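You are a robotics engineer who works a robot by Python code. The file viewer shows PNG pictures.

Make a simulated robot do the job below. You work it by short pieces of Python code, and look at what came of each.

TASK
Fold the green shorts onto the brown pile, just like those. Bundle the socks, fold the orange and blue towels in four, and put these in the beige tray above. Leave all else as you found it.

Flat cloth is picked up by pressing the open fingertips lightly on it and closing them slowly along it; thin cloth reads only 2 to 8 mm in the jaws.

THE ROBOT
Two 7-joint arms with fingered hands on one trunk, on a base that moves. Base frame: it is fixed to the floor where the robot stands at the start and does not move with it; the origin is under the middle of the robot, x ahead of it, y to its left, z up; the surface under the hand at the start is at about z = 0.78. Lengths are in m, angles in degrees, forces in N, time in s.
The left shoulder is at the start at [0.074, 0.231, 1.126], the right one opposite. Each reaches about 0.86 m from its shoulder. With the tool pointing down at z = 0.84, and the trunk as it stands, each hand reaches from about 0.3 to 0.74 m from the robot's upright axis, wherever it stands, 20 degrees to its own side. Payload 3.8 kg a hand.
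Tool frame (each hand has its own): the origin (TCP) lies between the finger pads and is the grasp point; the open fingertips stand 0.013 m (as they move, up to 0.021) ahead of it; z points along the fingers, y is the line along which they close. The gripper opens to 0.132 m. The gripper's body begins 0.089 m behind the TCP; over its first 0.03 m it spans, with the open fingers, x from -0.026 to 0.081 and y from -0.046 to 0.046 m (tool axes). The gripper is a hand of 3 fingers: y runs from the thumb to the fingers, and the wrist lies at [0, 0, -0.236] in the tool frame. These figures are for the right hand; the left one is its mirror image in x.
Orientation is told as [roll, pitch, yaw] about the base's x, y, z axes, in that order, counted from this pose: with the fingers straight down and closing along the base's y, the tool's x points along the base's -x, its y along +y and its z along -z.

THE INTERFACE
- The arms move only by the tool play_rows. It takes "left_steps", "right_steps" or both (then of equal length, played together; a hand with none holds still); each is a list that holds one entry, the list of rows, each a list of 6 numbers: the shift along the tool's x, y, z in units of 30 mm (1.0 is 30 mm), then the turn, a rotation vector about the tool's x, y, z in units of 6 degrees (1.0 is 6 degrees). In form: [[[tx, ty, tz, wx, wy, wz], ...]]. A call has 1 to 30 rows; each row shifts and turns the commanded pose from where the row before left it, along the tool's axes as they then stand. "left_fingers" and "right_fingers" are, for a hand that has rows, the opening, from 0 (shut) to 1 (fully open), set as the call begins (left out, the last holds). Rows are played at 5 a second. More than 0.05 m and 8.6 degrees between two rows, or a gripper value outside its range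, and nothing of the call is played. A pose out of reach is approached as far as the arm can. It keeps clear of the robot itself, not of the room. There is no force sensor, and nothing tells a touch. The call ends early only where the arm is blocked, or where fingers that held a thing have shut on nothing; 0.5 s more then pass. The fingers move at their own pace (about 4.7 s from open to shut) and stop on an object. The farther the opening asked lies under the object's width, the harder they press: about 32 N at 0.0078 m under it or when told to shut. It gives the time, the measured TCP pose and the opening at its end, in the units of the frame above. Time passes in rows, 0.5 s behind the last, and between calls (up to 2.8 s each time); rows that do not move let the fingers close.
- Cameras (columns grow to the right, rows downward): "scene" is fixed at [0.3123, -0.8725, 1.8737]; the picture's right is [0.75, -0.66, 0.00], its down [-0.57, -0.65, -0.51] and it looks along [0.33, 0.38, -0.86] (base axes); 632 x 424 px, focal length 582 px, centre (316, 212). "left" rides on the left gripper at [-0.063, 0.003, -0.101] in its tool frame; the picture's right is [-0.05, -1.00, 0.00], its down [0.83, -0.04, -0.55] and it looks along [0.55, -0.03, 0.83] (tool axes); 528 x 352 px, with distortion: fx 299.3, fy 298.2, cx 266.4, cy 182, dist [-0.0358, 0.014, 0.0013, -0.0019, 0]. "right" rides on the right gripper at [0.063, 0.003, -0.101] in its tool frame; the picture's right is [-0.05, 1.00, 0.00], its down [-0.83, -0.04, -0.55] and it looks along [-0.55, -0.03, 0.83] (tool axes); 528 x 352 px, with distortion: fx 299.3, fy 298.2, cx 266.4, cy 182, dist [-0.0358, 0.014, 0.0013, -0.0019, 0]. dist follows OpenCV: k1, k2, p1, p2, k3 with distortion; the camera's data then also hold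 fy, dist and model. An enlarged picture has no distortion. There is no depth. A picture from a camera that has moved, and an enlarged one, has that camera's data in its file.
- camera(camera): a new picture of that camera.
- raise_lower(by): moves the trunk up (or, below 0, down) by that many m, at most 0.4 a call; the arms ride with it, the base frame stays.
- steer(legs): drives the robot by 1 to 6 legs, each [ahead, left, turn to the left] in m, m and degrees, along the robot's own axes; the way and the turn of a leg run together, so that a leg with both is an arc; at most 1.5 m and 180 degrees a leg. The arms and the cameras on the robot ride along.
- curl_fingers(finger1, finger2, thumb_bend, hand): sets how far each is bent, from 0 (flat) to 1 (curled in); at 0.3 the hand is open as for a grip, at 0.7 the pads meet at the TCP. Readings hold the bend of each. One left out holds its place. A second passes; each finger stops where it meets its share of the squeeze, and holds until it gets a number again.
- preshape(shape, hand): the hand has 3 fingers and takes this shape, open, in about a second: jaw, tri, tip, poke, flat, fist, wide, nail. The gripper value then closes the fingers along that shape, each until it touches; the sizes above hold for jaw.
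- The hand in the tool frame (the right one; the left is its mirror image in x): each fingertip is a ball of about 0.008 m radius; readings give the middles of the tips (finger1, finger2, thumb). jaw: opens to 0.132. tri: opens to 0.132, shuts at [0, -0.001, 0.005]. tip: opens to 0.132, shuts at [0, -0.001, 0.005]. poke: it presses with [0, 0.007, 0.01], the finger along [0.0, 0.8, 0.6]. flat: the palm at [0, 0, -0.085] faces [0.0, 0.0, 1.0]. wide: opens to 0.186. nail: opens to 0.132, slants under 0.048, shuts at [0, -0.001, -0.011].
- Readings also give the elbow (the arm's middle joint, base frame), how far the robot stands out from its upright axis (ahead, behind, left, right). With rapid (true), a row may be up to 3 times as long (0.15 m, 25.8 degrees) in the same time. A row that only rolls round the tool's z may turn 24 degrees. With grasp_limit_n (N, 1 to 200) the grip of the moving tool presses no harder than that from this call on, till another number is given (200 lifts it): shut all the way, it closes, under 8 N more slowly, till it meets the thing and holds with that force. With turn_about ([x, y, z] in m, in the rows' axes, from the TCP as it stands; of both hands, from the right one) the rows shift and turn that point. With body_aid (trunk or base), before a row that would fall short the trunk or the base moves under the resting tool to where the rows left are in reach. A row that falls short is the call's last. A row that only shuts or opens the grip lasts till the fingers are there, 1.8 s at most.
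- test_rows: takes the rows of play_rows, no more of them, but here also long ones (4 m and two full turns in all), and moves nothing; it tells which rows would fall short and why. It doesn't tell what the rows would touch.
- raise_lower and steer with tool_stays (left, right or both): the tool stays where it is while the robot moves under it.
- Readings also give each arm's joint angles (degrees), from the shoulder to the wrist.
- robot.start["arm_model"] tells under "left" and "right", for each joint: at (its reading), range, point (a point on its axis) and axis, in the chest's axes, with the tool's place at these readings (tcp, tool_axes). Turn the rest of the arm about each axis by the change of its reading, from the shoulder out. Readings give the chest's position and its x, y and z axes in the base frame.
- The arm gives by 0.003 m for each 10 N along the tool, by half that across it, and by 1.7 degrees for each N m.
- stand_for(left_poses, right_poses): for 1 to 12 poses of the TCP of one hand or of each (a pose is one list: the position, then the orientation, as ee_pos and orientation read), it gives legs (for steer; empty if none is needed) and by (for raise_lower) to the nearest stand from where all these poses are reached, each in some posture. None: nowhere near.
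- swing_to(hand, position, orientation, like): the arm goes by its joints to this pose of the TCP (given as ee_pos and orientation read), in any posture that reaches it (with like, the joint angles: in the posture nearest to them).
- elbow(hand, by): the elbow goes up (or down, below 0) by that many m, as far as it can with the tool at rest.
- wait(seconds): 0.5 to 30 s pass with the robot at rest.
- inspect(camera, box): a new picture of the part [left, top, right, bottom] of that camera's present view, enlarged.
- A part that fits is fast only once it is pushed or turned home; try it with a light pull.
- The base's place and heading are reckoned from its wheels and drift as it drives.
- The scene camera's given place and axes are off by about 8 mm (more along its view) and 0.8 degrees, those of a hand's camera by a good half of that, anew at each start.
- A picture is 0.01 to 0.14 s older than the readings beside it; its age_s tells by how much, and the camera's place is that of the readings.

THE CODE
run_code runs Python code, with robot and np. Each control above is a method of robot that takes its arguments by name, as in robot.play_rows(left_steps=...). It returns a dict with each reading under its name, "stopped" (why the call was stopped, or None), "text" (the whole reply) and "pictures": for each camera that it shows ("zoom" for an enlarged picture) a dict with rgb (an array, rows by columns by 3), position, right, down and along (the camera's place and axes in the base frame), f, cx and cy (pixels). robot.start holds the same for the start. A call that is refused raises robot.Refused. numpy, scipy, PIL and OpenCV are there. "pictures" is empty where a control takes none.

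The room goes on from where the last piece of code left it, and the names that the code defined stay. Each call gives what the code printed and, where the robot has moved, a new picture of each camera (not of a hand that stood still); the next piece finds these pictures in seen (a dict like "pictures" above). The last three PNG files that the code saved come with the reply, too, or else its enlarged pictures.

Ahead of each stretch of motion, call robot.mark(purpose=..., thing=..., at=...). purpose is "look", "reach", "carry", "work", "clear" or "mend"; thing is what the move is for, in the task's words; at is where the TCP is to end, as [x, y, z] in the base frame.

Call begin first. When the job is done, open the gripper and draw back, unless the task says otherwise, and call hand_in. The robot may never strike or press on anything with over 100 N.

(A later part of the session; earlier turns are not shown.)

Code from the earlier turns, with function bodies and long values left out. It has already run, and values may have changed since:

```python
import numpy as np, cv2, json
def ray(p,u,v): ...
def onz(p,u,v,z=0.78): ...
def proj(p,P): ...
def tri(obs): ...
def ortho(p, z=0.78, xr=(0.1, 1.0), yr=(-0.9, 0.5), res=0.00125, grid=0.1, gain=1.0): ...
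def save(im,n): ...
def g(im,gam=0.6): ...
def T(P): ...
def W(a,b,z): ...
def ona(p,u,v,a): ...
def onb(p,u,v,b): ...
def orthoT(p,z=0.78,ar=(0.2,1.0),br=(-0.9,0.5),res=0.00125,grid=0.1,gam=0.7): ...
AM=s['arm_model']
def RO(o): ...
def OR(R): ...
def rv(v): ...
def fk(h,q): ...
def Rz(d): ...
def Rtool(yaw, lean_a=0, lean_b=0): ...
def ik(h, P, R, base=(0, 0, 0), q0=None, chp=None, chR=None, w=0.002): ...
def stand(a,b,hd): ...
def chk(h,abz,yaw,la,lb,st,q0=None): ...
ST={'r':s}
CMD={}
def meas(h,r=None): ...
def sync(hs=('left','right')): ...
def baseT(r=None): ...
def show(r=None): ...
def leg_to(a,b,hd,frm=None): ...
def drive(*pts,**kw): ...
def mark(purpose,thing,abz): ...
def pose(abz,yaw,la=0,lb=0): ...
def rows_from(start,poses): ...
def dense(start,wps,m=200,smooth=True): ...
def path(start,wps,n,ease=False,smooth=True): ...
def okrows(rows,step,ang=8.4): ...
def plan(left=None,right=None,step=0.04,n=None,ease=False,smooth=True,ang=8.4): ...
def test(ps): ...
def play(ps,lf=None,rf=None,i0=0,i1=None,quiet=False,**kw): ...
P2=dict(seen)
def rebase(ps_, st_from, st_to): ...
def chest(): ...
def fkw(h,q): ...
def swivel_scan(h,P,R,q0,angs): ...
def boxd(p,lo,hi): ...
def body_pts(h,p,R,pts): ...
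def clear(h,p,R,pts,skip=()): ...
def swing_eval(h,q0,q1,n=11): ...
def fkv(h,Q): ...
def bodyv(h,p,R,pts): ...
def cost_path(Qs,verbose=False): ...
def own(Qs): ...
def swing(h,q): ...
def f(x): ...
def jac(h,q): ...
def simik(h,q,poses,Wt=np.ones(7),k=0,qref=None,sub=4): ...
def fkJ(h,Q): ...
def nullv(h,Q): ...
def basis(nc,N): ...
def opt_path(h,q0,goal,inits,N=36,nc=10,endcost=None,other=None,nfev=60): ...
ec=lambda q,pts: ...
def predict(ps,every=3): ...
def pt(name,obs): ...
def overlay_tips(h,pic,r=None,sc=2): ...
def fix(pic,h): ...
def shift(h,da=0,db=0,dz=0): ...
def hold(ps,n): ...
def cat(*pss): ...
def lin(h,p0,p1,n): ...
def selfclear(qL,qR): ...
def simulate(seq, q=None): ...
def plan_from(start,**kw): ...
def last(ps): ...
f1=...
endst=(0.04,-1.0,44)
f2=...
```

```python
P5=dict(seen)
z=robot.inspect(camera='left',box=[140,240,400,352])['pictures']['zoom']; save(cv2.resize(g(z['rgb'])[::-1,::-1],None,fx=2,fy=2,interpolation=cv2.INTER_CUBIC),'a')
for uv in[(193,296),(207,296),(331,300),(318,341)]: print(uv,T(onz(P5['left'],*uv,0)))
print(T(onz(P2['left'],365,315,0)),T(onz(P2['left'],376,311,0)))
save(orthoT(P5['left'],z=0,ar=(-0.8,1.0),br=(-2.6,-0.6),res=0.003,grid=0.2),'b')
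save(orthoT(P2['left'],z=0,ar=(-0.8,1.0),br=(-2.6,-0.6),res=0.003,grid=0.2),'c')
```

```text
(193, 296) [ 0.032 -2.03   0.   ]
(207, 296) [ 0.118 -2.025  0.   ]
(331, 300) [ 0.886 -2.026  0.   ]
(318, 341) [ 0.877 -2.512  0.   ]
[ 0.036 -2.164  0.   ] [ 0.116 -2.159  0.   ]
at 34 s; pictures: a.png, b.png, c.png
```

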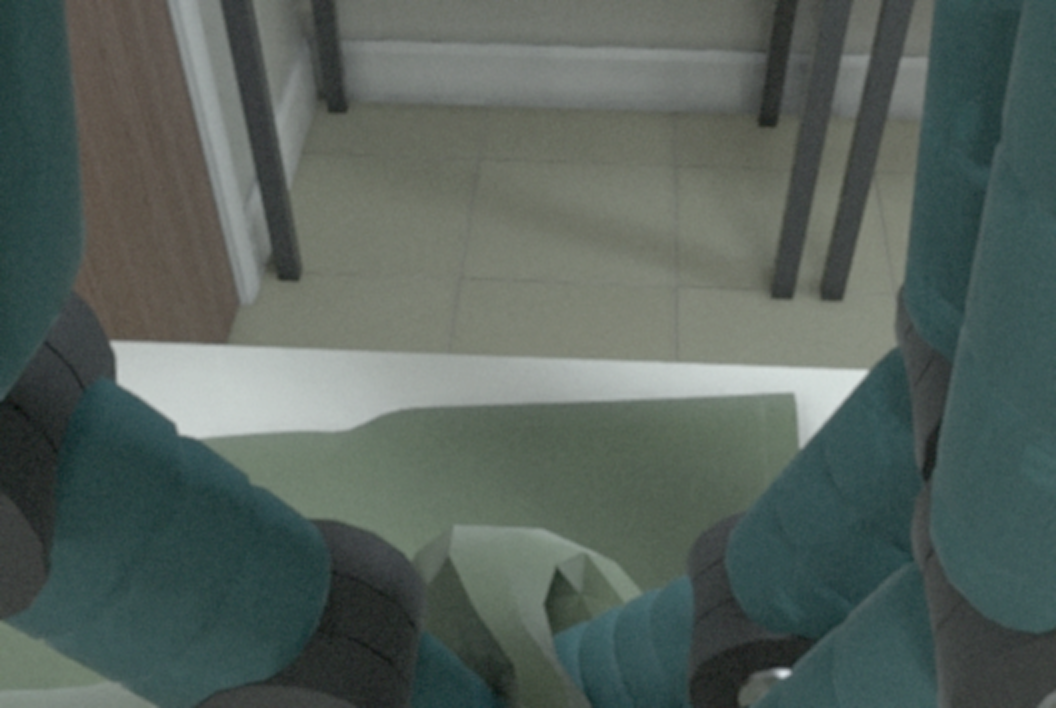

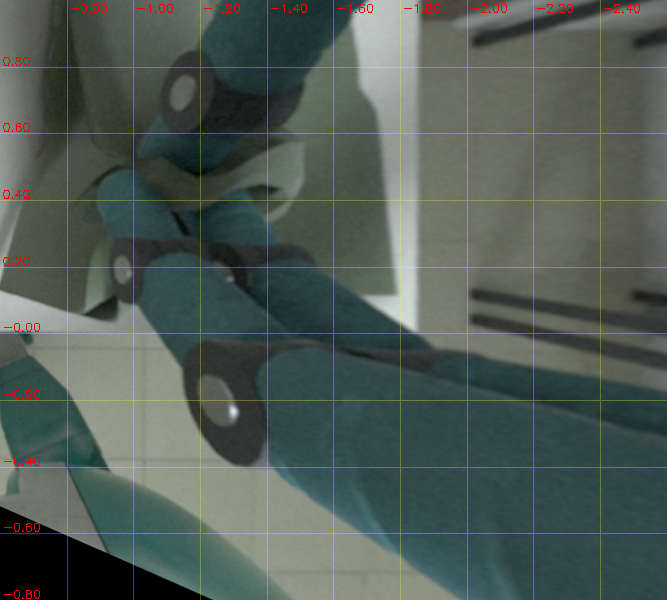

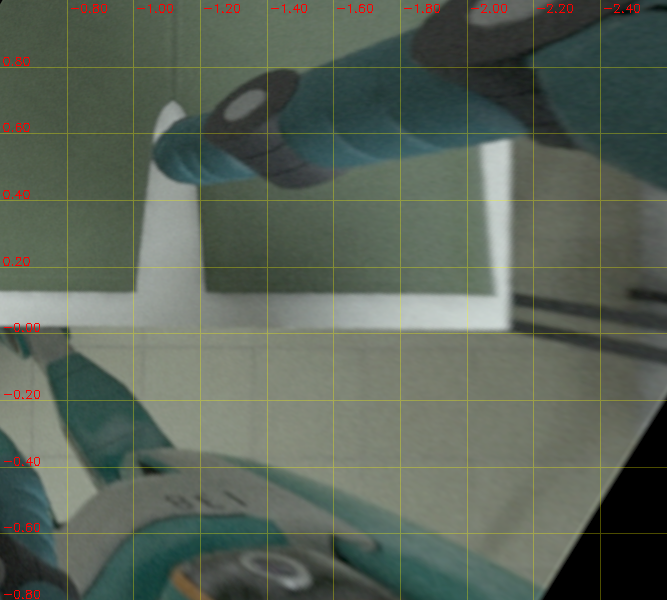

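```python
keep=dict(CMD)
r=drive(endst,tool_stays='both')
for h in keep: print(h,T(CMD[h][0]-keep[h][0]))
```

```text
[[-0.32210437009663473, -0.42109314683591004, 17.0]]
t 45.3 stopped None base [ 0.042 -0.997 44.3  ] chest [-0.1236, -0.9659, 1.1034]
  left tcp [0.4083, -0.4677, 1.0292] dev mm [0.0, 0.0, 0.0] ang 0.0 z [-0.0, 0.0, -1.0] y [-1.0, -0.01, 0.0] open 0.0 bend [0.71, 0.71, 0.69] 
     tips [[-0.0121, 0.0056, 0.0055], [0.0116, 0.0062, 0.0051], [0.0, -0.0073, 0.0022]] q [131.7, 41.5, -94.8, 51.5, -65.4, 94.2, -7.3] elb [ 0.119 -0.534  1.232]
  right tcp [0.7087, -0.5774, 0.9251] dev mm [0.0, 0.0, 0.0] ang 0.0 z [0.17, 0.41, -0.89] y [-0.98, 0.07, -0.16] open 0.001 bend [0.71, 0.72, 0.67] 
     tips [[0.0119, 0.0054, 0.0055], [-0.0117, 0.0031, 0.0053], [0.0003, -0.012, 0.0041]] q [98.8, 35.4, -36.2, 44.5, -121.1, 79.0, 68.7] elb [ 0.528 -0.931  1.072]
left [-0.002  0.002 -0.001]
right [-0.001  0.003  0.   ]
at 45 s; pictures: scene, right, left
```

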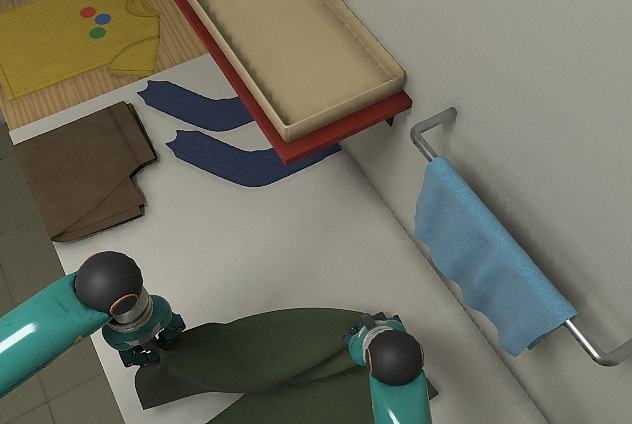

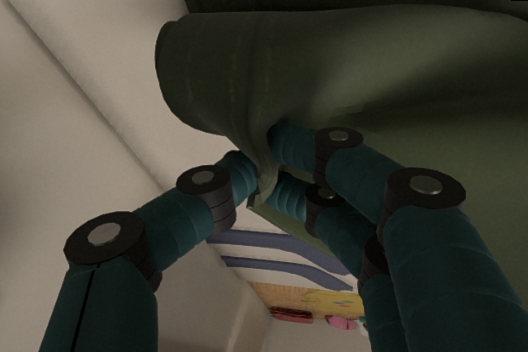

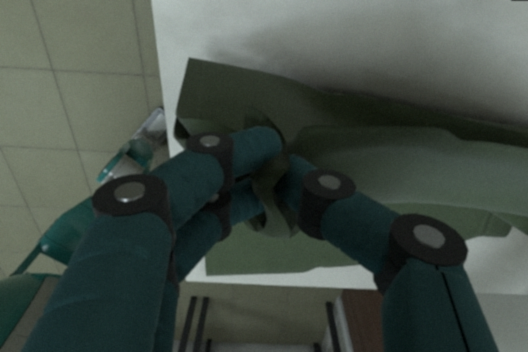

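```python
P6=dict(seen)
a=orthoT(fix(P5['left'],'left'),z=0.782,ar=(0.2,0.7),br=(-0.9,-0.4),res=0.001,grid=0.05)
b=orthoT(fix(P6['left'],'left'),z=0.782,ar=(0.2,0.7),br=(-0.9,-0.4),res=0.001,grid=0.05)
save(np.hstack([a,b]),'a')
for Pn,c1,c2 in((P5,(187,44),(204,269)),(P6,(189,58),(207,274))):
    print(T(onz(fix(Pn['left'],'left'),*c1,0.783)),T(onz(fix(Pn['left'],'left'),*c2,0.783)))
save(orthoT(P6['scene'],z=0.782,ar=(0.2,0.95),br=(-0.9,-0.2),res=0.001,grid=0.05),'b')
```

```text
[ 0.323 -0.464  0.783] [ 0.318 -0.825  0.783]
[ 0.323 -0.475  0.783] [ 0.324 -0.833  0.783]
at 45 s; pictures: a.png, b.png
```

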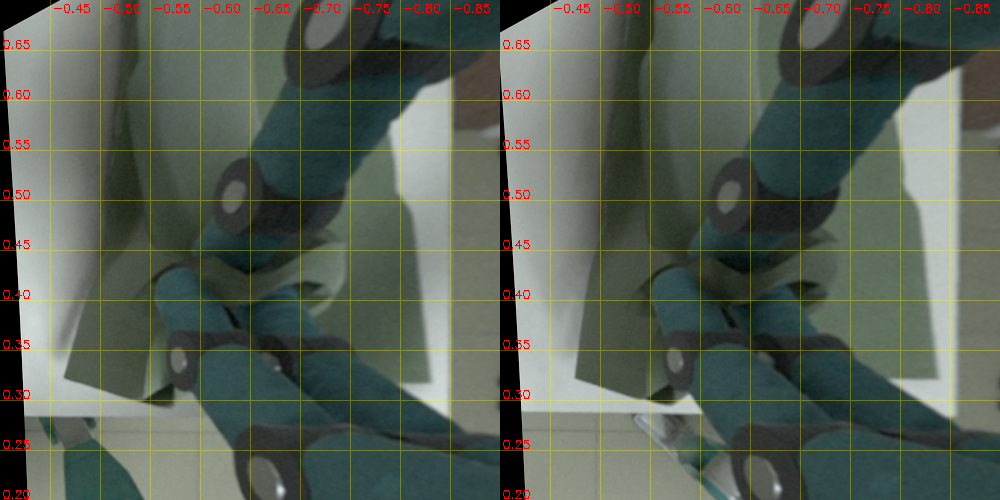

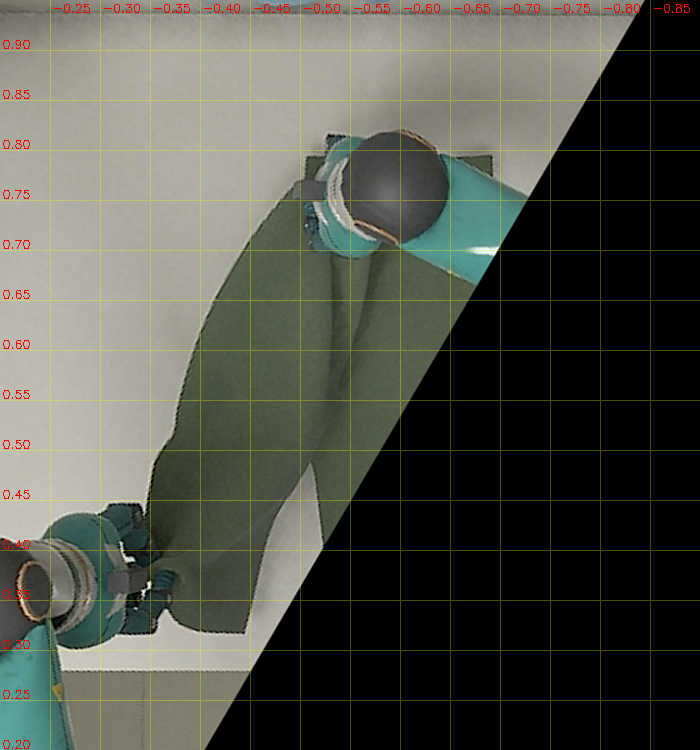

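```python
f2=plan(left=[pose((0.405,-0.56,1.04),90,0,10),pose((0.398,-0.70,0.95),90,0,22),pose((0.396,-0.805,0.84),90,0,30)],
        right=[pose((0.715,-0.615,0.905),90,10,28),pose((0.722,-0.68,0.835),90,10,31)],step=0.025,ease=True)
simulate([('rows',f2)]); test(f2)
```

```text
rows left 23 q [ 139.    1. -105.   86.  -81.   82.   64.] err 0.000 lim [ 28.  24.  42.  50.  83.  21. 108.] {'shelf': 0.273, 'rail': 0.366, 'wall': 0.454, 'table': 0.045} elb [ 0.242 -0.722  1.203]
rows right 23 q [  72.   50.  -29.   74. -118.   70.   73.] err 0.000 lim [ 72.  59. 111.  44.  43.  36.  98.] {'shelf': 0.281, 'rail': 0.076, 'wall': 0.149, 'table': 0.04} elb [ 0.558 -1.068  0.983]
   self (0.058, [0.025, 0.129]) hand dist max 0.349
23 rows: every row is in reach
left fingertips at the last pose, as now bent (base frame): [[0.233, -0.852, 0.841], [0.228, -0.873, 0.829], [0.242, -0.866, 0.838]]
right fingertips at the last pose, as now bent (base frame): [[0.574, -0.812, 0.824], [0.58, -0.792, 0.837], [0.592, -0.807, 0.834]]
at 46 s; pictures: scene
```

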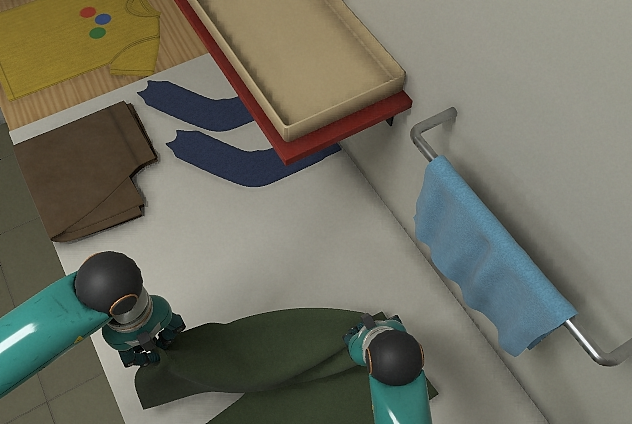

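```python
r=play(f2)
```

```text
t 50.8 stopped None base [ 0.042 -0.997 44.3  ] chest [-0.1238, -0.966, 1.1035]
  left tcp [0.397, -0.805, 0.8395] dev mm [1.0, -0.0, -0.5] ang 0.1 z [0.0, 0.5, -0.87] y [-1.0, 0.0, -0.0] open 0.0 bend [0.71, 0.71, 0.69] 
     tips [[-0.0124, 0.0038, 0.0047], [0.0117, 0.0053, 0.0045], [0.0009, -0.0083, 0.0021]] q [138.2, 1.1, -104.5, 86.2, -81.5, 82.7, 64.2] elb [ 0.242 -0.72   1.2  ]
  right tcp [0.7213, -0.6811, 0.8345] dev mm [-0.7, -1.1, -0.5] ang 0.4 z [0.17, 0.5, -0.85] y [-0.98, 0.09, -0.15] open 0.0007 bend [0.71, 0.72, 0.67] 
     tips [[0.0119, 0.0054, 0.0055], [-0.0119, 0.0029, 0.0061], [0.0003, -0.012, 0.0041]] q [72.6, 50.7, -30.1, 74.4, -117.9, 70.3, 73.2] elb [ 0.558 -1.068  0.985]
at 51 s; pictures: scene, right, left
```

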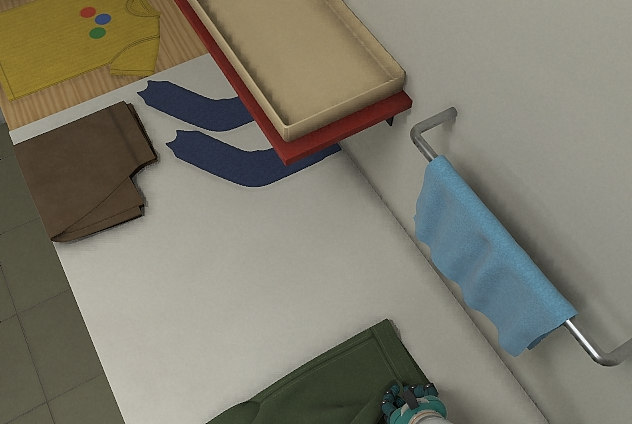

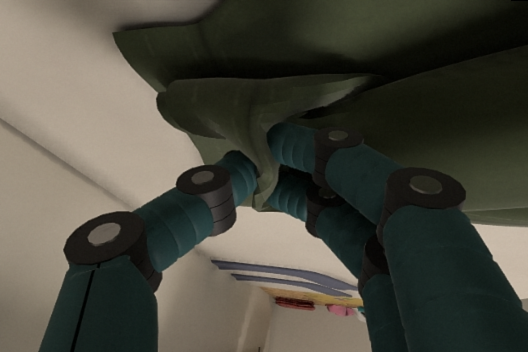

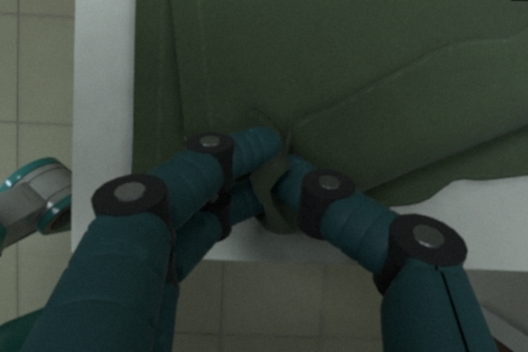

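```python
P7=dict(seen)
kw=dict(z=0.787,ar=(0.25,0.9),br=(-0.92,-0.42),res=0.001,grid=0.05,gam=0.5)
save(np.hstack([orthoT(P7['scene'],**kw),orthoT(fix(P7['left'],'left'),**kw),orthoT(fix(P7['right'],'right'),**kw)]),'a')
save(cv2.resize(g(P7['right']['rgb'],0.5)[::-1,::-1],None,fx=2,fy=2,interpolation=cv2.INTER_CUBIC),'b')
save(cv2.resize(g(P7['left']['rgb'],0.5),None,fx=2,fy=2,interpolation=cv2.INTER_CUBIC),'c')
```

```text
at 51 s; pictures: a.png, b.png, c.png
```

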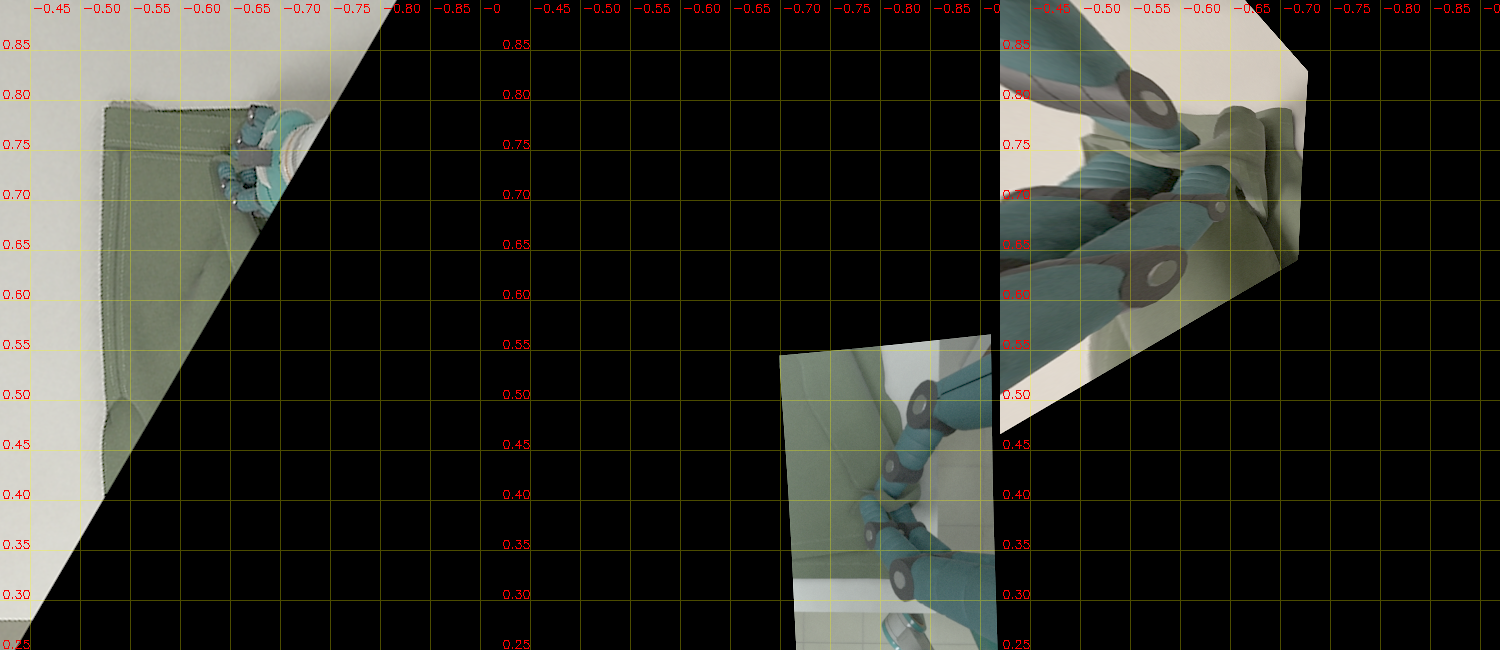

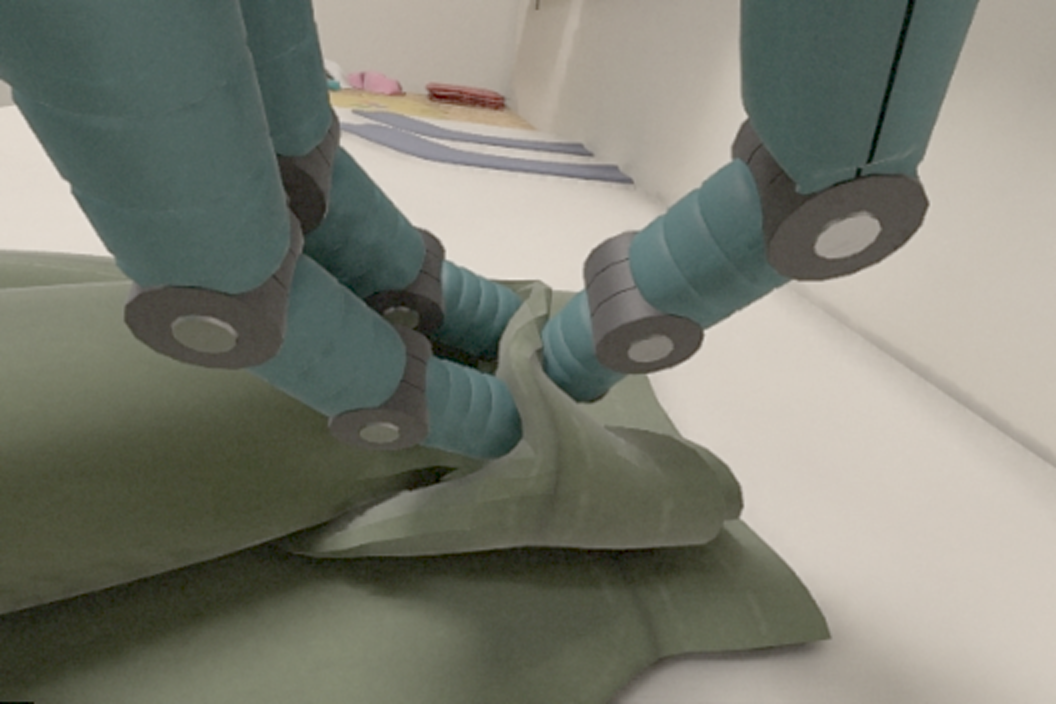

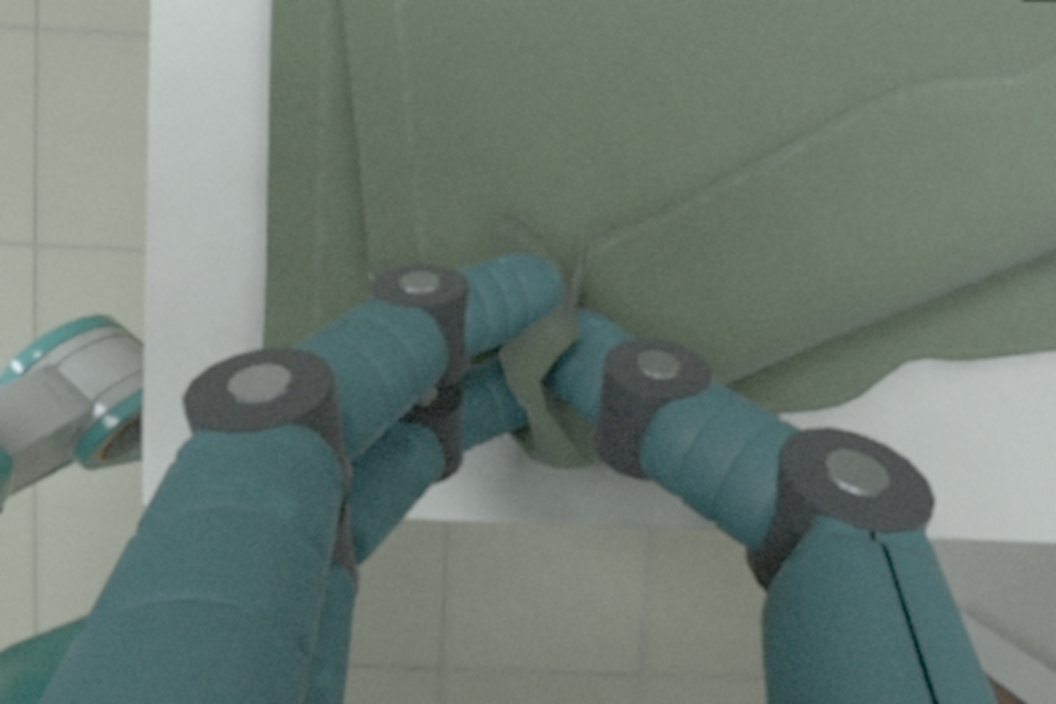

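```python
g1=plan(left=[pose((0.40,-0.70,0.955),90,0,25),pose((0.405,-0.55,1.06),90,0,15),pose((0.405,-0.47,1.035),90,0,10)],
        right=[pose((0.718,-0.62,0.90),90,12,36),pose((0.712,-0.53,0.962),90,18,42),pose((0.712,-0.475,0.94),90,22,46)],step=0.028,ease=True)
g2=plan_from(last(g1),left=[pose((0.402,-0.53,1.04),90,0,15),pose((0.398,-0.65,0.935),90,0,27),pose((0.394,-0.758,0.84),90,0,38)],
        right=[pose((0.715,-0.51,0.935),90,20,45),pose((0.72,-0.57,0.885),90,14,42),pose((0.724,-0.632,0.835),90,8,38)],step=0.025,ease=True)
simulate([('rows',g1),('rows',g2)]); test(g1)
```

```text
rows left 22 q [135.  44. -97.  63. -72.  91.   0.] err 0.000 lim [ 26.  26.  43.  51.  83.  23. 108.] {'shelf': 0.276, 'rail': 0.369, 'wall': 0.457, 'table': 0.054} elb [ 0.107 -0.534  1.251]
rows right 22 q [  97.   28.  -36.   42. -135.   53.   82.] err 0.000 lim [ 73.  51. 111.  40.  29.  45.  90.] {'shelf': 0.214, 'rail': 0.075, 'wall': 0.15, 'table': 0.045} elb [ 0.502 -0.903  1.049]
   self (0.065, [0.029, 0.113]) hand dist max 0.348
rows left 21 q [ 137.    2. -108.   88.  -86.   87.   65.] err 0.000 lim [ 29.  25.  39.  50.  78.  25. 107.] {'shelf': 0.282, 'rail': 0.37, 'wall': 0.458, 'table': 0.045} elb [ 0.241 -0.709  1.195]
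rows right 21 q [  75.   45.  -29.   65. -115.   63.   68.] err 0.000 lim [ 74.  52. 111.  42.  29.  52.  89.] {'shelf': 0.218, 'rail': 0.08, 'wall': 0.145, 'table': 0.04} elb [ 0.55  -1.037  0.98 ]
   self (0.063, [0.03, 0.116]) hand dist max 0.353
22 rows: every row is in reach
left fingertips at the last pose, as now bent (base frame): [[0.307, -0.526, 1.032], [0.301, -0.549, 1.028], [0.316, -0.54, 1.033]]
right fingertips at the last pose, as now bent (base frame): [[0.605, -0.605, 0.927], [0.611, -0.589, 0.944], [0.621, -0.605, 0.941]]
at 54 s; pictures: scene
```

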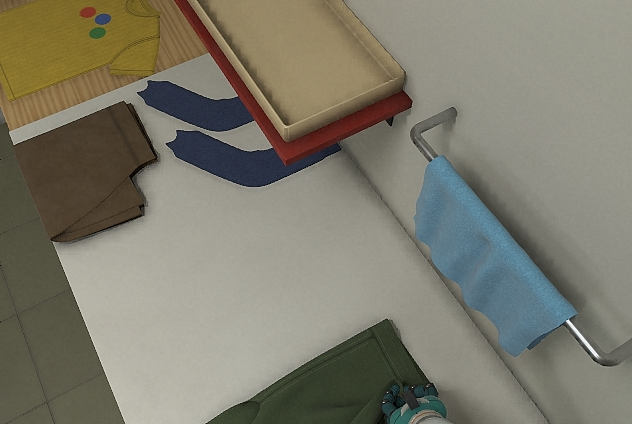

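```python
mark('mend','green shorts',(0.724,-0.632,0.835))
r=play(g1)
z=robot.inspect(camera='scene',box=[130,250,460,424])['pictures']['zoom']; save(cv2.resize(g(z['rgb'],0.55),None,fx=1.6,fy=1.6,interpolation=cv2.INTER_CUBIC),'a')
```

```text
t 58.8 stopped None base [ 0.042 -0.997 44.3  ] chest [-0.1238, -0.9662, 1.1037]
  left tcp [0.4046, -0.4706, 1.0347] dev mm [-0.4, -0.6, -0.3] ang 0.2 z [0.0, 0.18, -0.98] y [-1.0, 0.0, 0.0] open 0.0 bend [0.71, 0.71, 0.69] 
     tips [[-0.0124, 0.0038, 0.0047], [0.0117, 0.0053, 0.0045], [0.0007, -0.0073, 0.0017]] q [135.1, 43.7, -97.5, 63.1, -72.0, 90.5, 0.6] elb [ 0.107 -0.534  1.251]
  right tcp [0.7121, -0.4753, 0.9407] dev mm [0.1, -0.3, 0.7] ang 0.2 z [0.38, 0.67, -0.64] y [-0.93, 0.27, -0.26] open 0.0007 bend [0.71, 0.72, 0.67] 
     tips [[0.0113, 0.0043, 0.0039], [-0.0117, 0.0033, 0.0049], [0.0003, -0.012, 0.0041]] q [97.0, 27.8, -36.4, 42.8, -134.8, 52.4, 82.6] elb [ 0.503 -0.904  1.049]
at 59 s; pictures: scene, right, left, a.png
```

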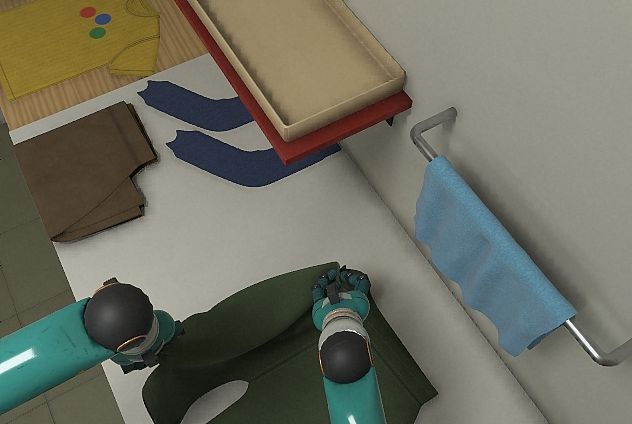

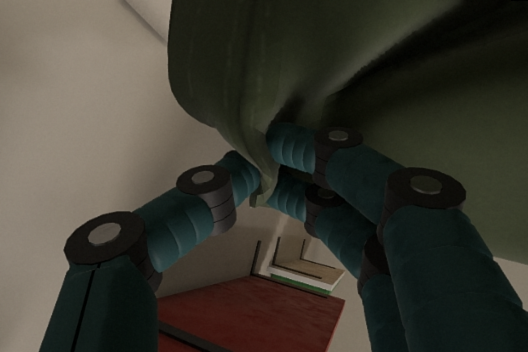

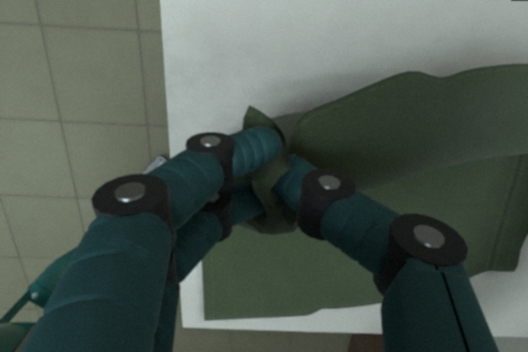

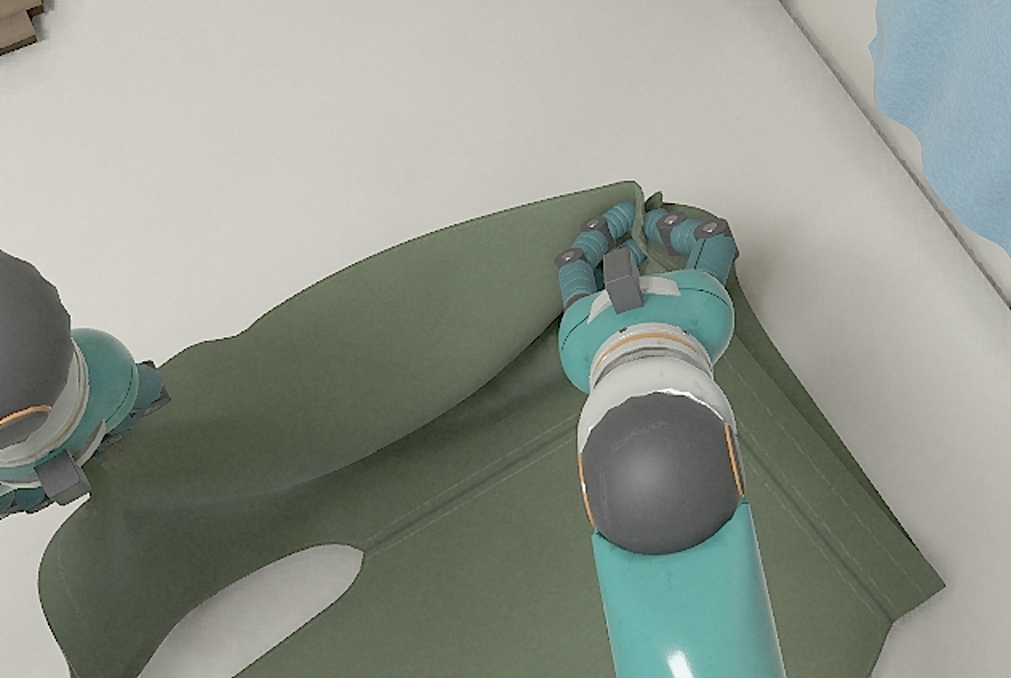

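```python
g2=plan(left=[pose((0.408,-0.515,1.075),90,0,16),pose((0.402,-0.60,1.01),90,0,24),pose((0.397,-0.68,0.925),90,0,32),pose((0.394,-0.745,0.855),90,0,40)],
        right=[pose((0.714,-0.50,0.945),90,20,46),pose((0.717,-0.54,0.915),90,16,44),pose((0.721,-0.585,0.878),90,12,42),pose((0.724,-0.62,0.845),90,8,40)],step=0.025,ease=True)
simulate([('rows',g2)])
mark('work','green shorts',(0.724,-0.632,0.835))
r=play(g2)
def views(z=0.787,ar=(0.25,0.9),br=(-0.92,-0.42),res=0.001,cams=('scene','left','right'),name='a'):
    ims=[]
    for c in cams:
        p=robot.camera(camera=c)['pictures'][c]; ims.append(orthoT(fix(p,c),z=z,ar=ar,br=br,res=res,grid=0.05,gam=0.5))
    save(np.hstack(ims),name)
views()
```

```text
rows left 22 q [ 138.    4. -108.   89.  -86.   88.   64.] err 0.000 lim [ 27.  27.  39.  50.  78.  22. 108.] {'shelf': 0.279, 'rail': 0.366, 'wall': 0.454, 'table': 0.06} elb [ 0.238 -0.706  1.205]
rows right 22 q [  76.   45.  -29.   64. -115.   61.   68.] err 0.000 lim [ 73.  52. 111.  42.  30.  54.  89.] {'shelf': 0.216, 'rail': 0.079, 'wall': 0.145, 'table': 0.05} elb [ 0.549 -1.031  0.983]
   self (0.066, [0.032, 0.116]) hand dist max 0.353
t 63.8 stopped None base [ 0.042 -0.997 44.3  ] chest [-0.1236, -0.966, 1.1024]
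  left tcp [0.3955, -0.7451, 0.8551] dev mm [1.5, -0.1, 0.1] ang 0.3 z [0.0, 0.64, -0.76] y [-1.0, 0.0, -0.01] open 0.0 bend [0.71, 0.71, 0.69] 
     tips [[-0.0124, 0.0038, 0.0047], [0.0117, 0.0053, 0.0045], [0.0001, -0.008, 0.0016]] q [139.1, 3.7, -108.4, 88.9, -85.9, 87.6, 64.3] elb [ 0.237 -0.708  1.207]
  right tcp [0.723, -0.6212, 0.8446] dev mm [-1.0, -1.2, -0.4] ang 0.3 z [0.14, 0.63, -0.76] y [-0.99, 0.09, -0.11] open 0.0007 bend [0.71, 0.72, 0.67] 
     tips [[0.0122, 0.0047, 0.0054], [-0.0123, 0.0035, 0.0061], [0.0003, -0.012, 0.0041]] q [76.4, 45.0, -29.9, 64.9, -114.8, 61.4, 68.3] elb [ 0.55  -1.032  0.983]
at 64 s; pictures: scene, right, left, a.png
```

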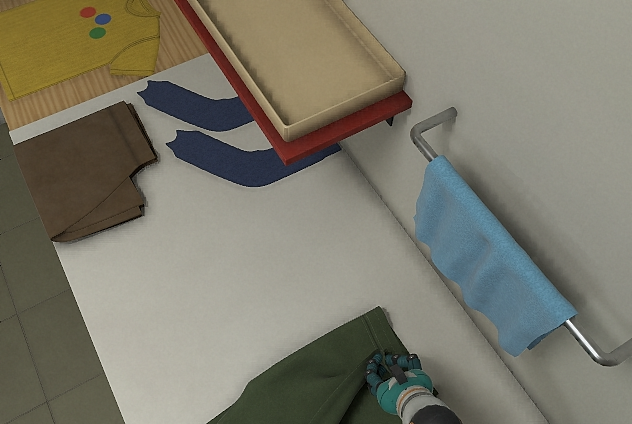

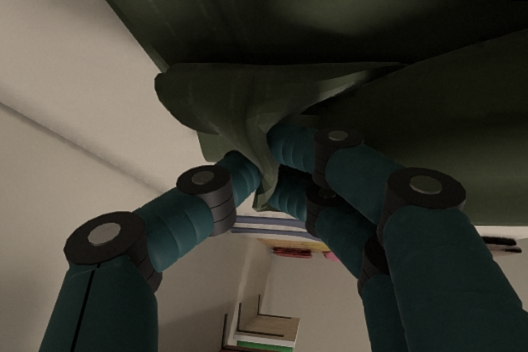

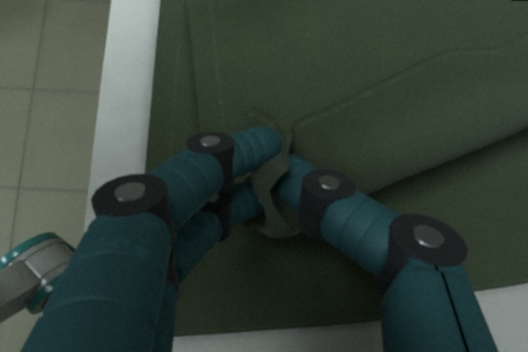

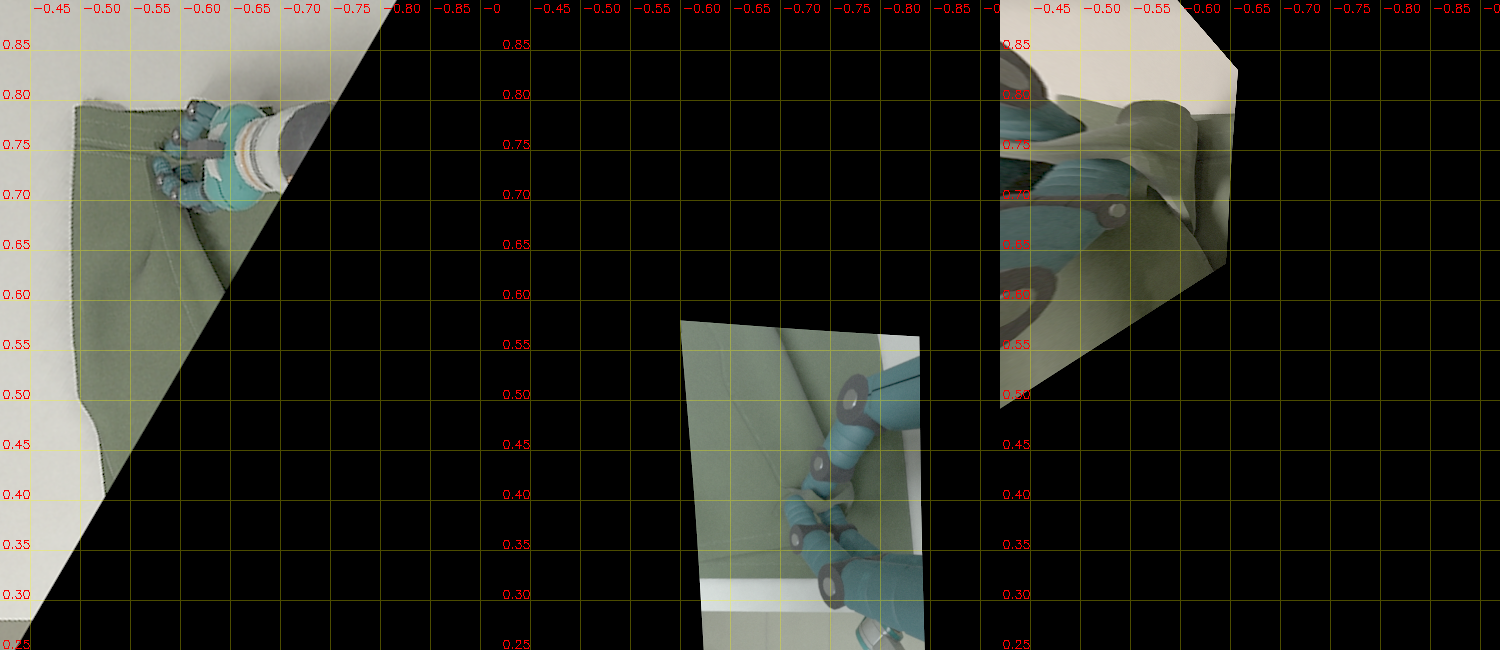

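```python
mark('clear','green shorts',(0.73,-0.72,0.90))
l0=CMD['left'];r0=CMD['right']
l1=pose((0.390,-0.758,0.853),90,0,42); r1=pose((0.728,-0.633,0.843),90,8,41)
l2=pose((0.385,-0.80,0.875),90,0,35); r2=pose((0.73,-0.69,0.865),90,8,35)
l3=pose((0.39,-0.80,0.92),90,0,18); r3=pose((0.72,-0.72,0.91),90,8,20)
pp={'left':lin('left',l0,l1,4)+path(l1,[l2,l3],7),'right':lin('right',r0,r1,4)+path(r1,[r2,r3],7)}
simulate([('rows',pp)])
r=play(pp,lf=0.06,rf=0.06)
views()
```

```text
rows left 11 q [139.  16. -93.  93. -76.  84.  58.] err 0.000 lim [ 29.  24.  39.  51.  79.  25. 106.] {'shelf': 0.54, 'rail': 0.385, 'wall': 0.469, 'table': 0.058} elb [ 0.209 -0.655  1.239]
rows right 11 q [  83.   56.  -33.   75. -111.   88.   74.] err 0.000 lim [ 87.  68. 114.  63.  50.  27.  98.] {'shelf': 0.376, 'rail': 0.069, 'wall': 0.139, 'table': 0.048} elb [ 0.574 -1.063  1.042]
   self (0.049, [0.023, 0.154]) hand dist max 0.366
t 66.4 stopped None base [ 0.042 -0.997 44.3  ] chest [-0.124, -0.9661, 1.1036]
  left tcp [0.3901, -0.8004, 0.9198] dev mm [0.1, -0.4, -0.2] ang 0.2 z [-0.0, 0.31, -0.95] y [-1.0, -0.0, 0.0] open 0.0605 bend [0.52, 0.52, 0.52] 
     tips [[-0.0113, 0.038, 0.0054], [0.0115, 0.0384, 0.0051], [0.0002, -0.039, 0.0037]] q [139.0, 15.8, -93.4, 93.2, -76.4, 84.5, 58.3] elb [ 0.21  -0.655  1.239]
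  right tcp [0.7202, -0.7211, 0.9099] dev mm [0.2, -1.1, -0.1] ang 0.2 z [0.14, 0.34, -0.93] y [-0.99, 0.05, -0.13] open 0.0605 bend [0.51, 0.52, 0.52] 
     tips [[0.0128, 0.0383, 0.0053], [-0.0116, 0.0376, 0.0053], [0.0003, -0.0382, 0.0043]] q [82.2, 55.8, -31.9, 74.7, -112.4, 88.0, 73.2] elb [ 0.574 -1.063  1.04 ]
at 66 s; pictures: scene, right, left, a.png
```

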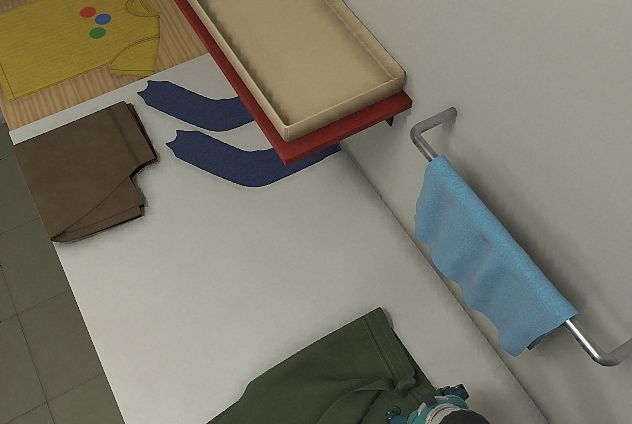

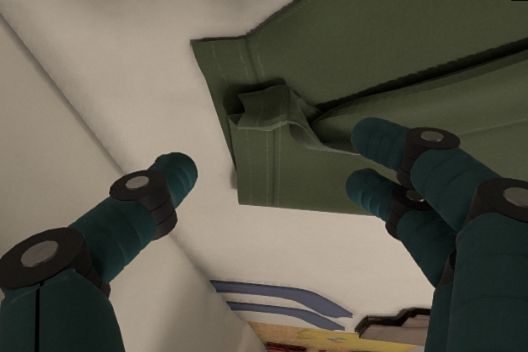

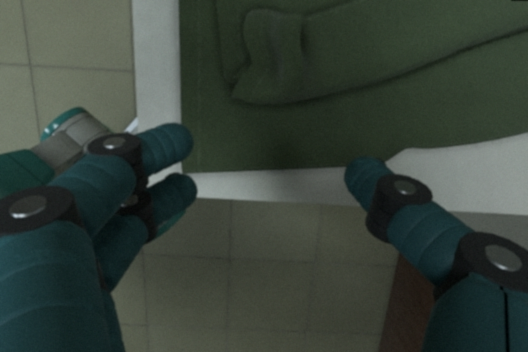

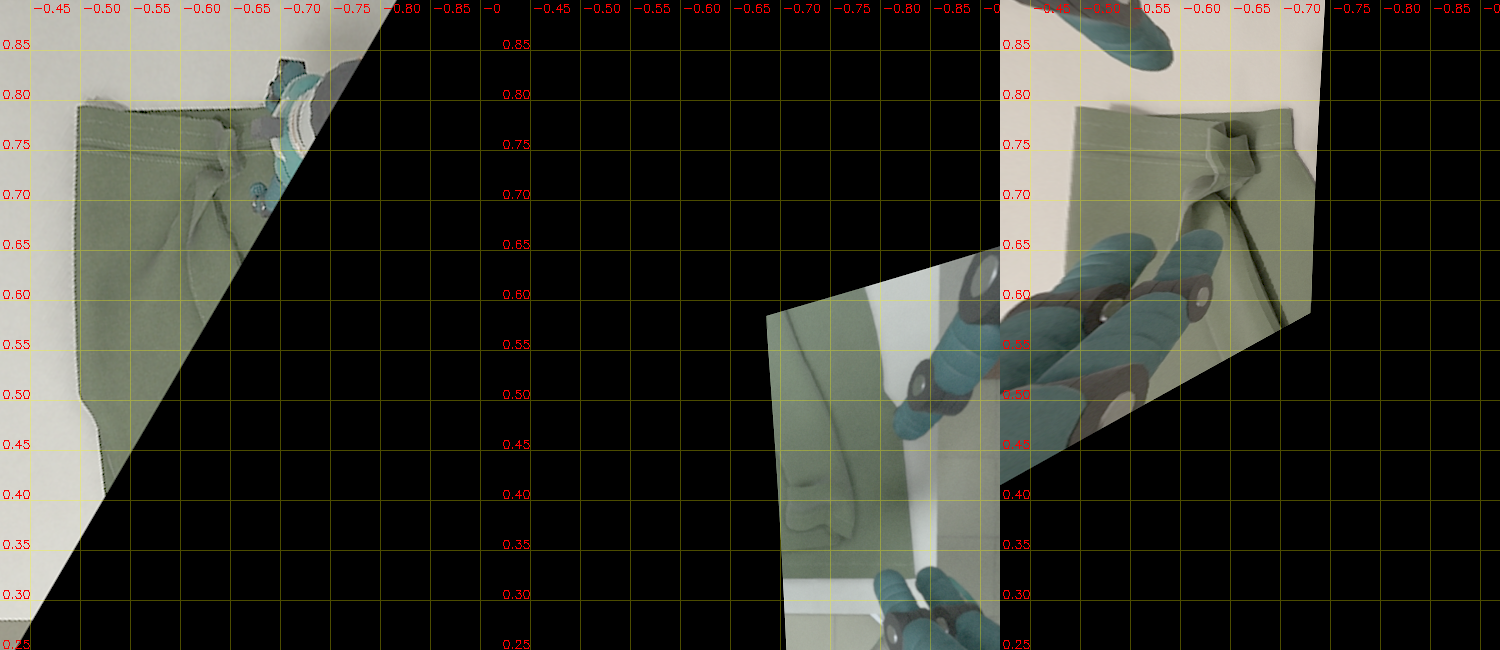

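```python
P8={c:robot.camera(camera=c)['pictures'][c] for c in('scene','left','right')}
def zoom(c,box,name,gam=0.55,sc=1.8,flip=False):
    z=robot.inspect(camera=c,box=box)['pictures']['zoom']; im=g(z['rgb'],gam)
    if flip: im=im[::-1,::-1]
    save(cv2.resize(im,None,fx=sc,fy=sc,interpolation=cv2.INTER_CUBIC),name); return z
za=zoom('scene',[290,300,450,424],'a'); zb=zoom('right',[180,0,528,230],'b'); zc=zoom('left',[170,0,528,200],'c',gam=0.45)
```

```text
at 66 s; pictures: a.png, b.png, c.png
```

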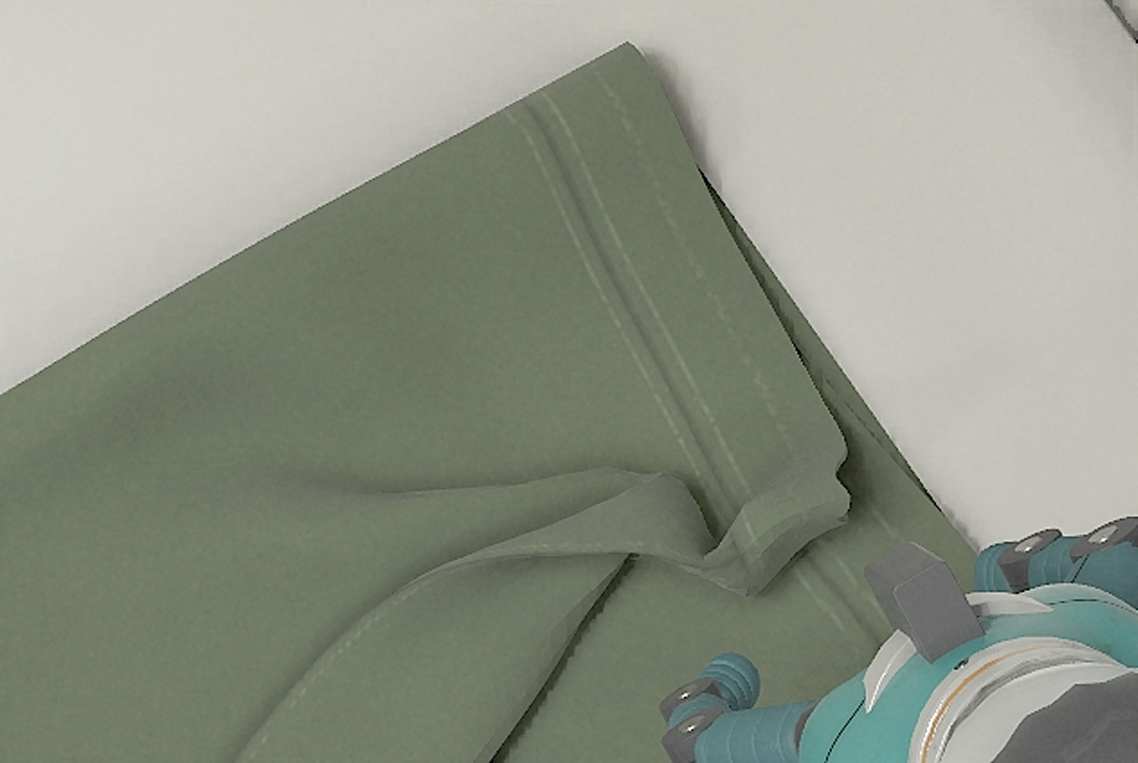

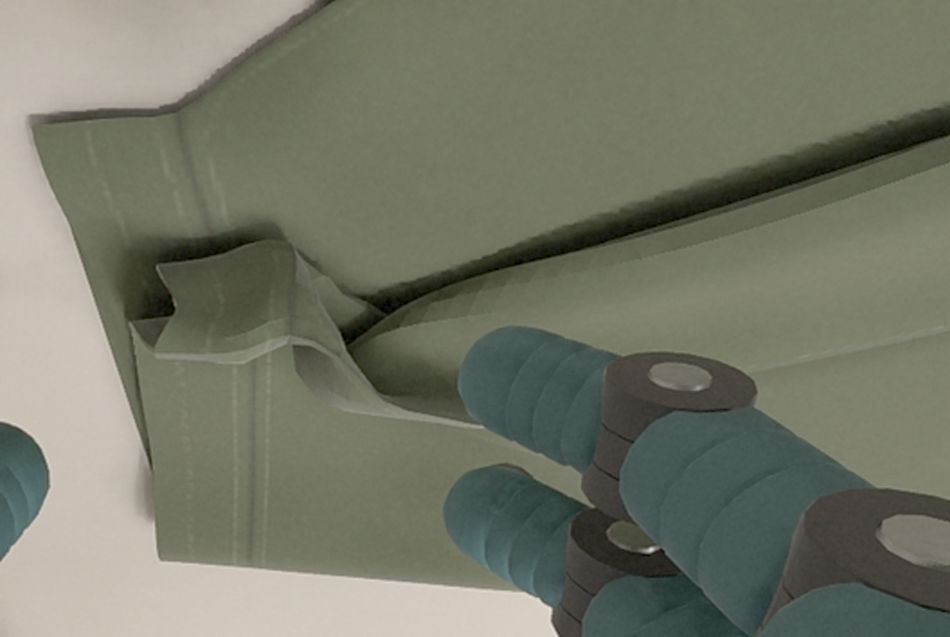

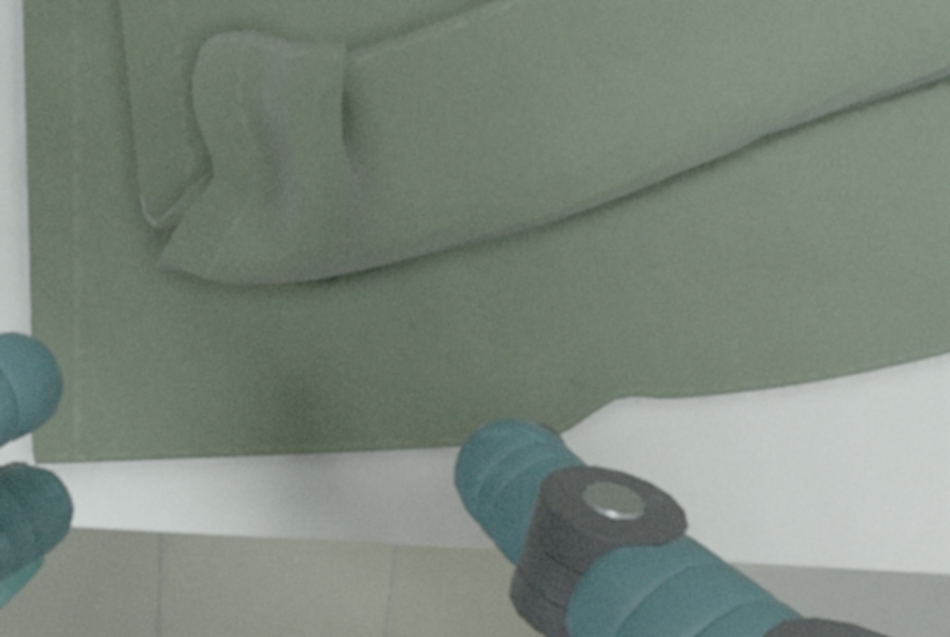

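```python
def tips_for(op):
    y=op/2+0.008; return np.array([[0.012,y,0.0053],[-0.012,y,0.0053],[0,-y-0.001,0.004]])
def low(R,op): return (tips_for(op)@R.T)[:,2].min()-0.008
def at_tip(a,b,zt,yaw,la,lb,op):
    R=Rtool(yaw,la,lb); return (W(a,b,zt-low(R,op)),R)
b1=plan(left=[pose((0.42,-0.70,0.87),90,-1,0),at_tip(0.425,-0.645,0.815,90,-1,-6,0.105),at_tip(0.425,-0.645,0.791,90,-1,-6,0.105)],
        right=[pose((0.70,-0.64,0.87),90,25,15),at_tip(0.69,-0.59,0.815,90,35,12,0.0),at_tip(0.69,-0.59,0.789,90,35,12,0.0)],step=0.022,ease=True)
b2=plan_from(last(b1),left=[at_tip(0.42,-0.74,0.791,90,-1,-6,0.105)],right=[at_tip(0.69,-0.68,0.789,90,33,4,0.0)],n=6)
b3=plan_from(last(b2),left=[at_tip(0.415,-0.845,0.791,90,-1,-6,0.105)],right=[at_tip(0.69,-0.775,0.789,90,30,0,0.0)],n=6)
simulate([('rows',b1),('rows',b2),('rows',b3)]); test(cat(b1,b2,b3))
```

```text
rows left 14 q [114.  32. -94.  76. -75.  71.  21.] err 0.000 lim [ 32.  40.  53.  51.  87.  31. 115.] {'shelf': 0.367, 'rail': 0.362, 'wall': 0.436, 'table': 0.009} elb [ 0.155 -0.537  1.124]
rows right 14 q [  90.   30.  -55.   57. -148.   78.   93.] err 0.000 lim [78. 53. 92. 55. 16. 27. 79.] {'shelf': 0.306, 'rail': 0.072, 'wall': 0.153, 'table': 0.012} elb [ 0.506 -0.925  1.007]
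   self (0.028, [0.065, 0.119]) hand dist max 0.334
rows left 6 q [117.  26. -94.  84. -77.  69.  36.] err 0.000 lim [ 53.  49.  53.  60.  87.  44. 136.] {'shelf': 0.382, 'rail': 0.372, 'wall': 0.437, 'table': 0.009} elb [ 0.182 -0.566  1.13 ]
rows right 6 q [  84.   42.  -54.   76. -144.   90.   92.] err 0.000 lim [81. 55. 92. 59. 17. 25. 79.] {'shelf': 0.326, 'rail': 0.165, 'wall': 0.207, 'table': 0.012} elb [ 0.543 -0.992  1.002]
   self (0.03, [0.096, 0.124]) hand dist max 0.277
rows left 6 q [120.  15. -93.  86. -79.  67.  49.] err 0.000 lim [ 50.  38.  53.  58.  85.  47. 123.] {'shelf': 0.462, 'rail': 0.377, 'wall': 0.442, 'table': 0.009} elb [ 0.218 -0.62   1.132]
rows right 6 q [  76.   55.  -51.   93. -138.   95.   92.] err 0.000 lim [87. 67. 94. 51. 21. 20. 80.] {'shelf': 0.383, 'rail': 0.163, 'wall': 0.204, 'table': 0.011} elb [ 0.566 -1.074  1.005]
   self (0.042, [0.069, 0.148]) hand dist max 0.284
26 rows: every row is in reach
left fingertips at the last pose, as now bent (base frame): [[0.211, -0.89, 0.799], [0.206, -0.913, 0.802], [0.284, -0.916, 0.8]]
right fingertips at the last pose, as now bent (base frame): [[0.497, -0.898, 0.782], [0.502, -0.875, 0.783], [0.565, -0.899, 0.822]]
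at 66 s; pictures: scene
```

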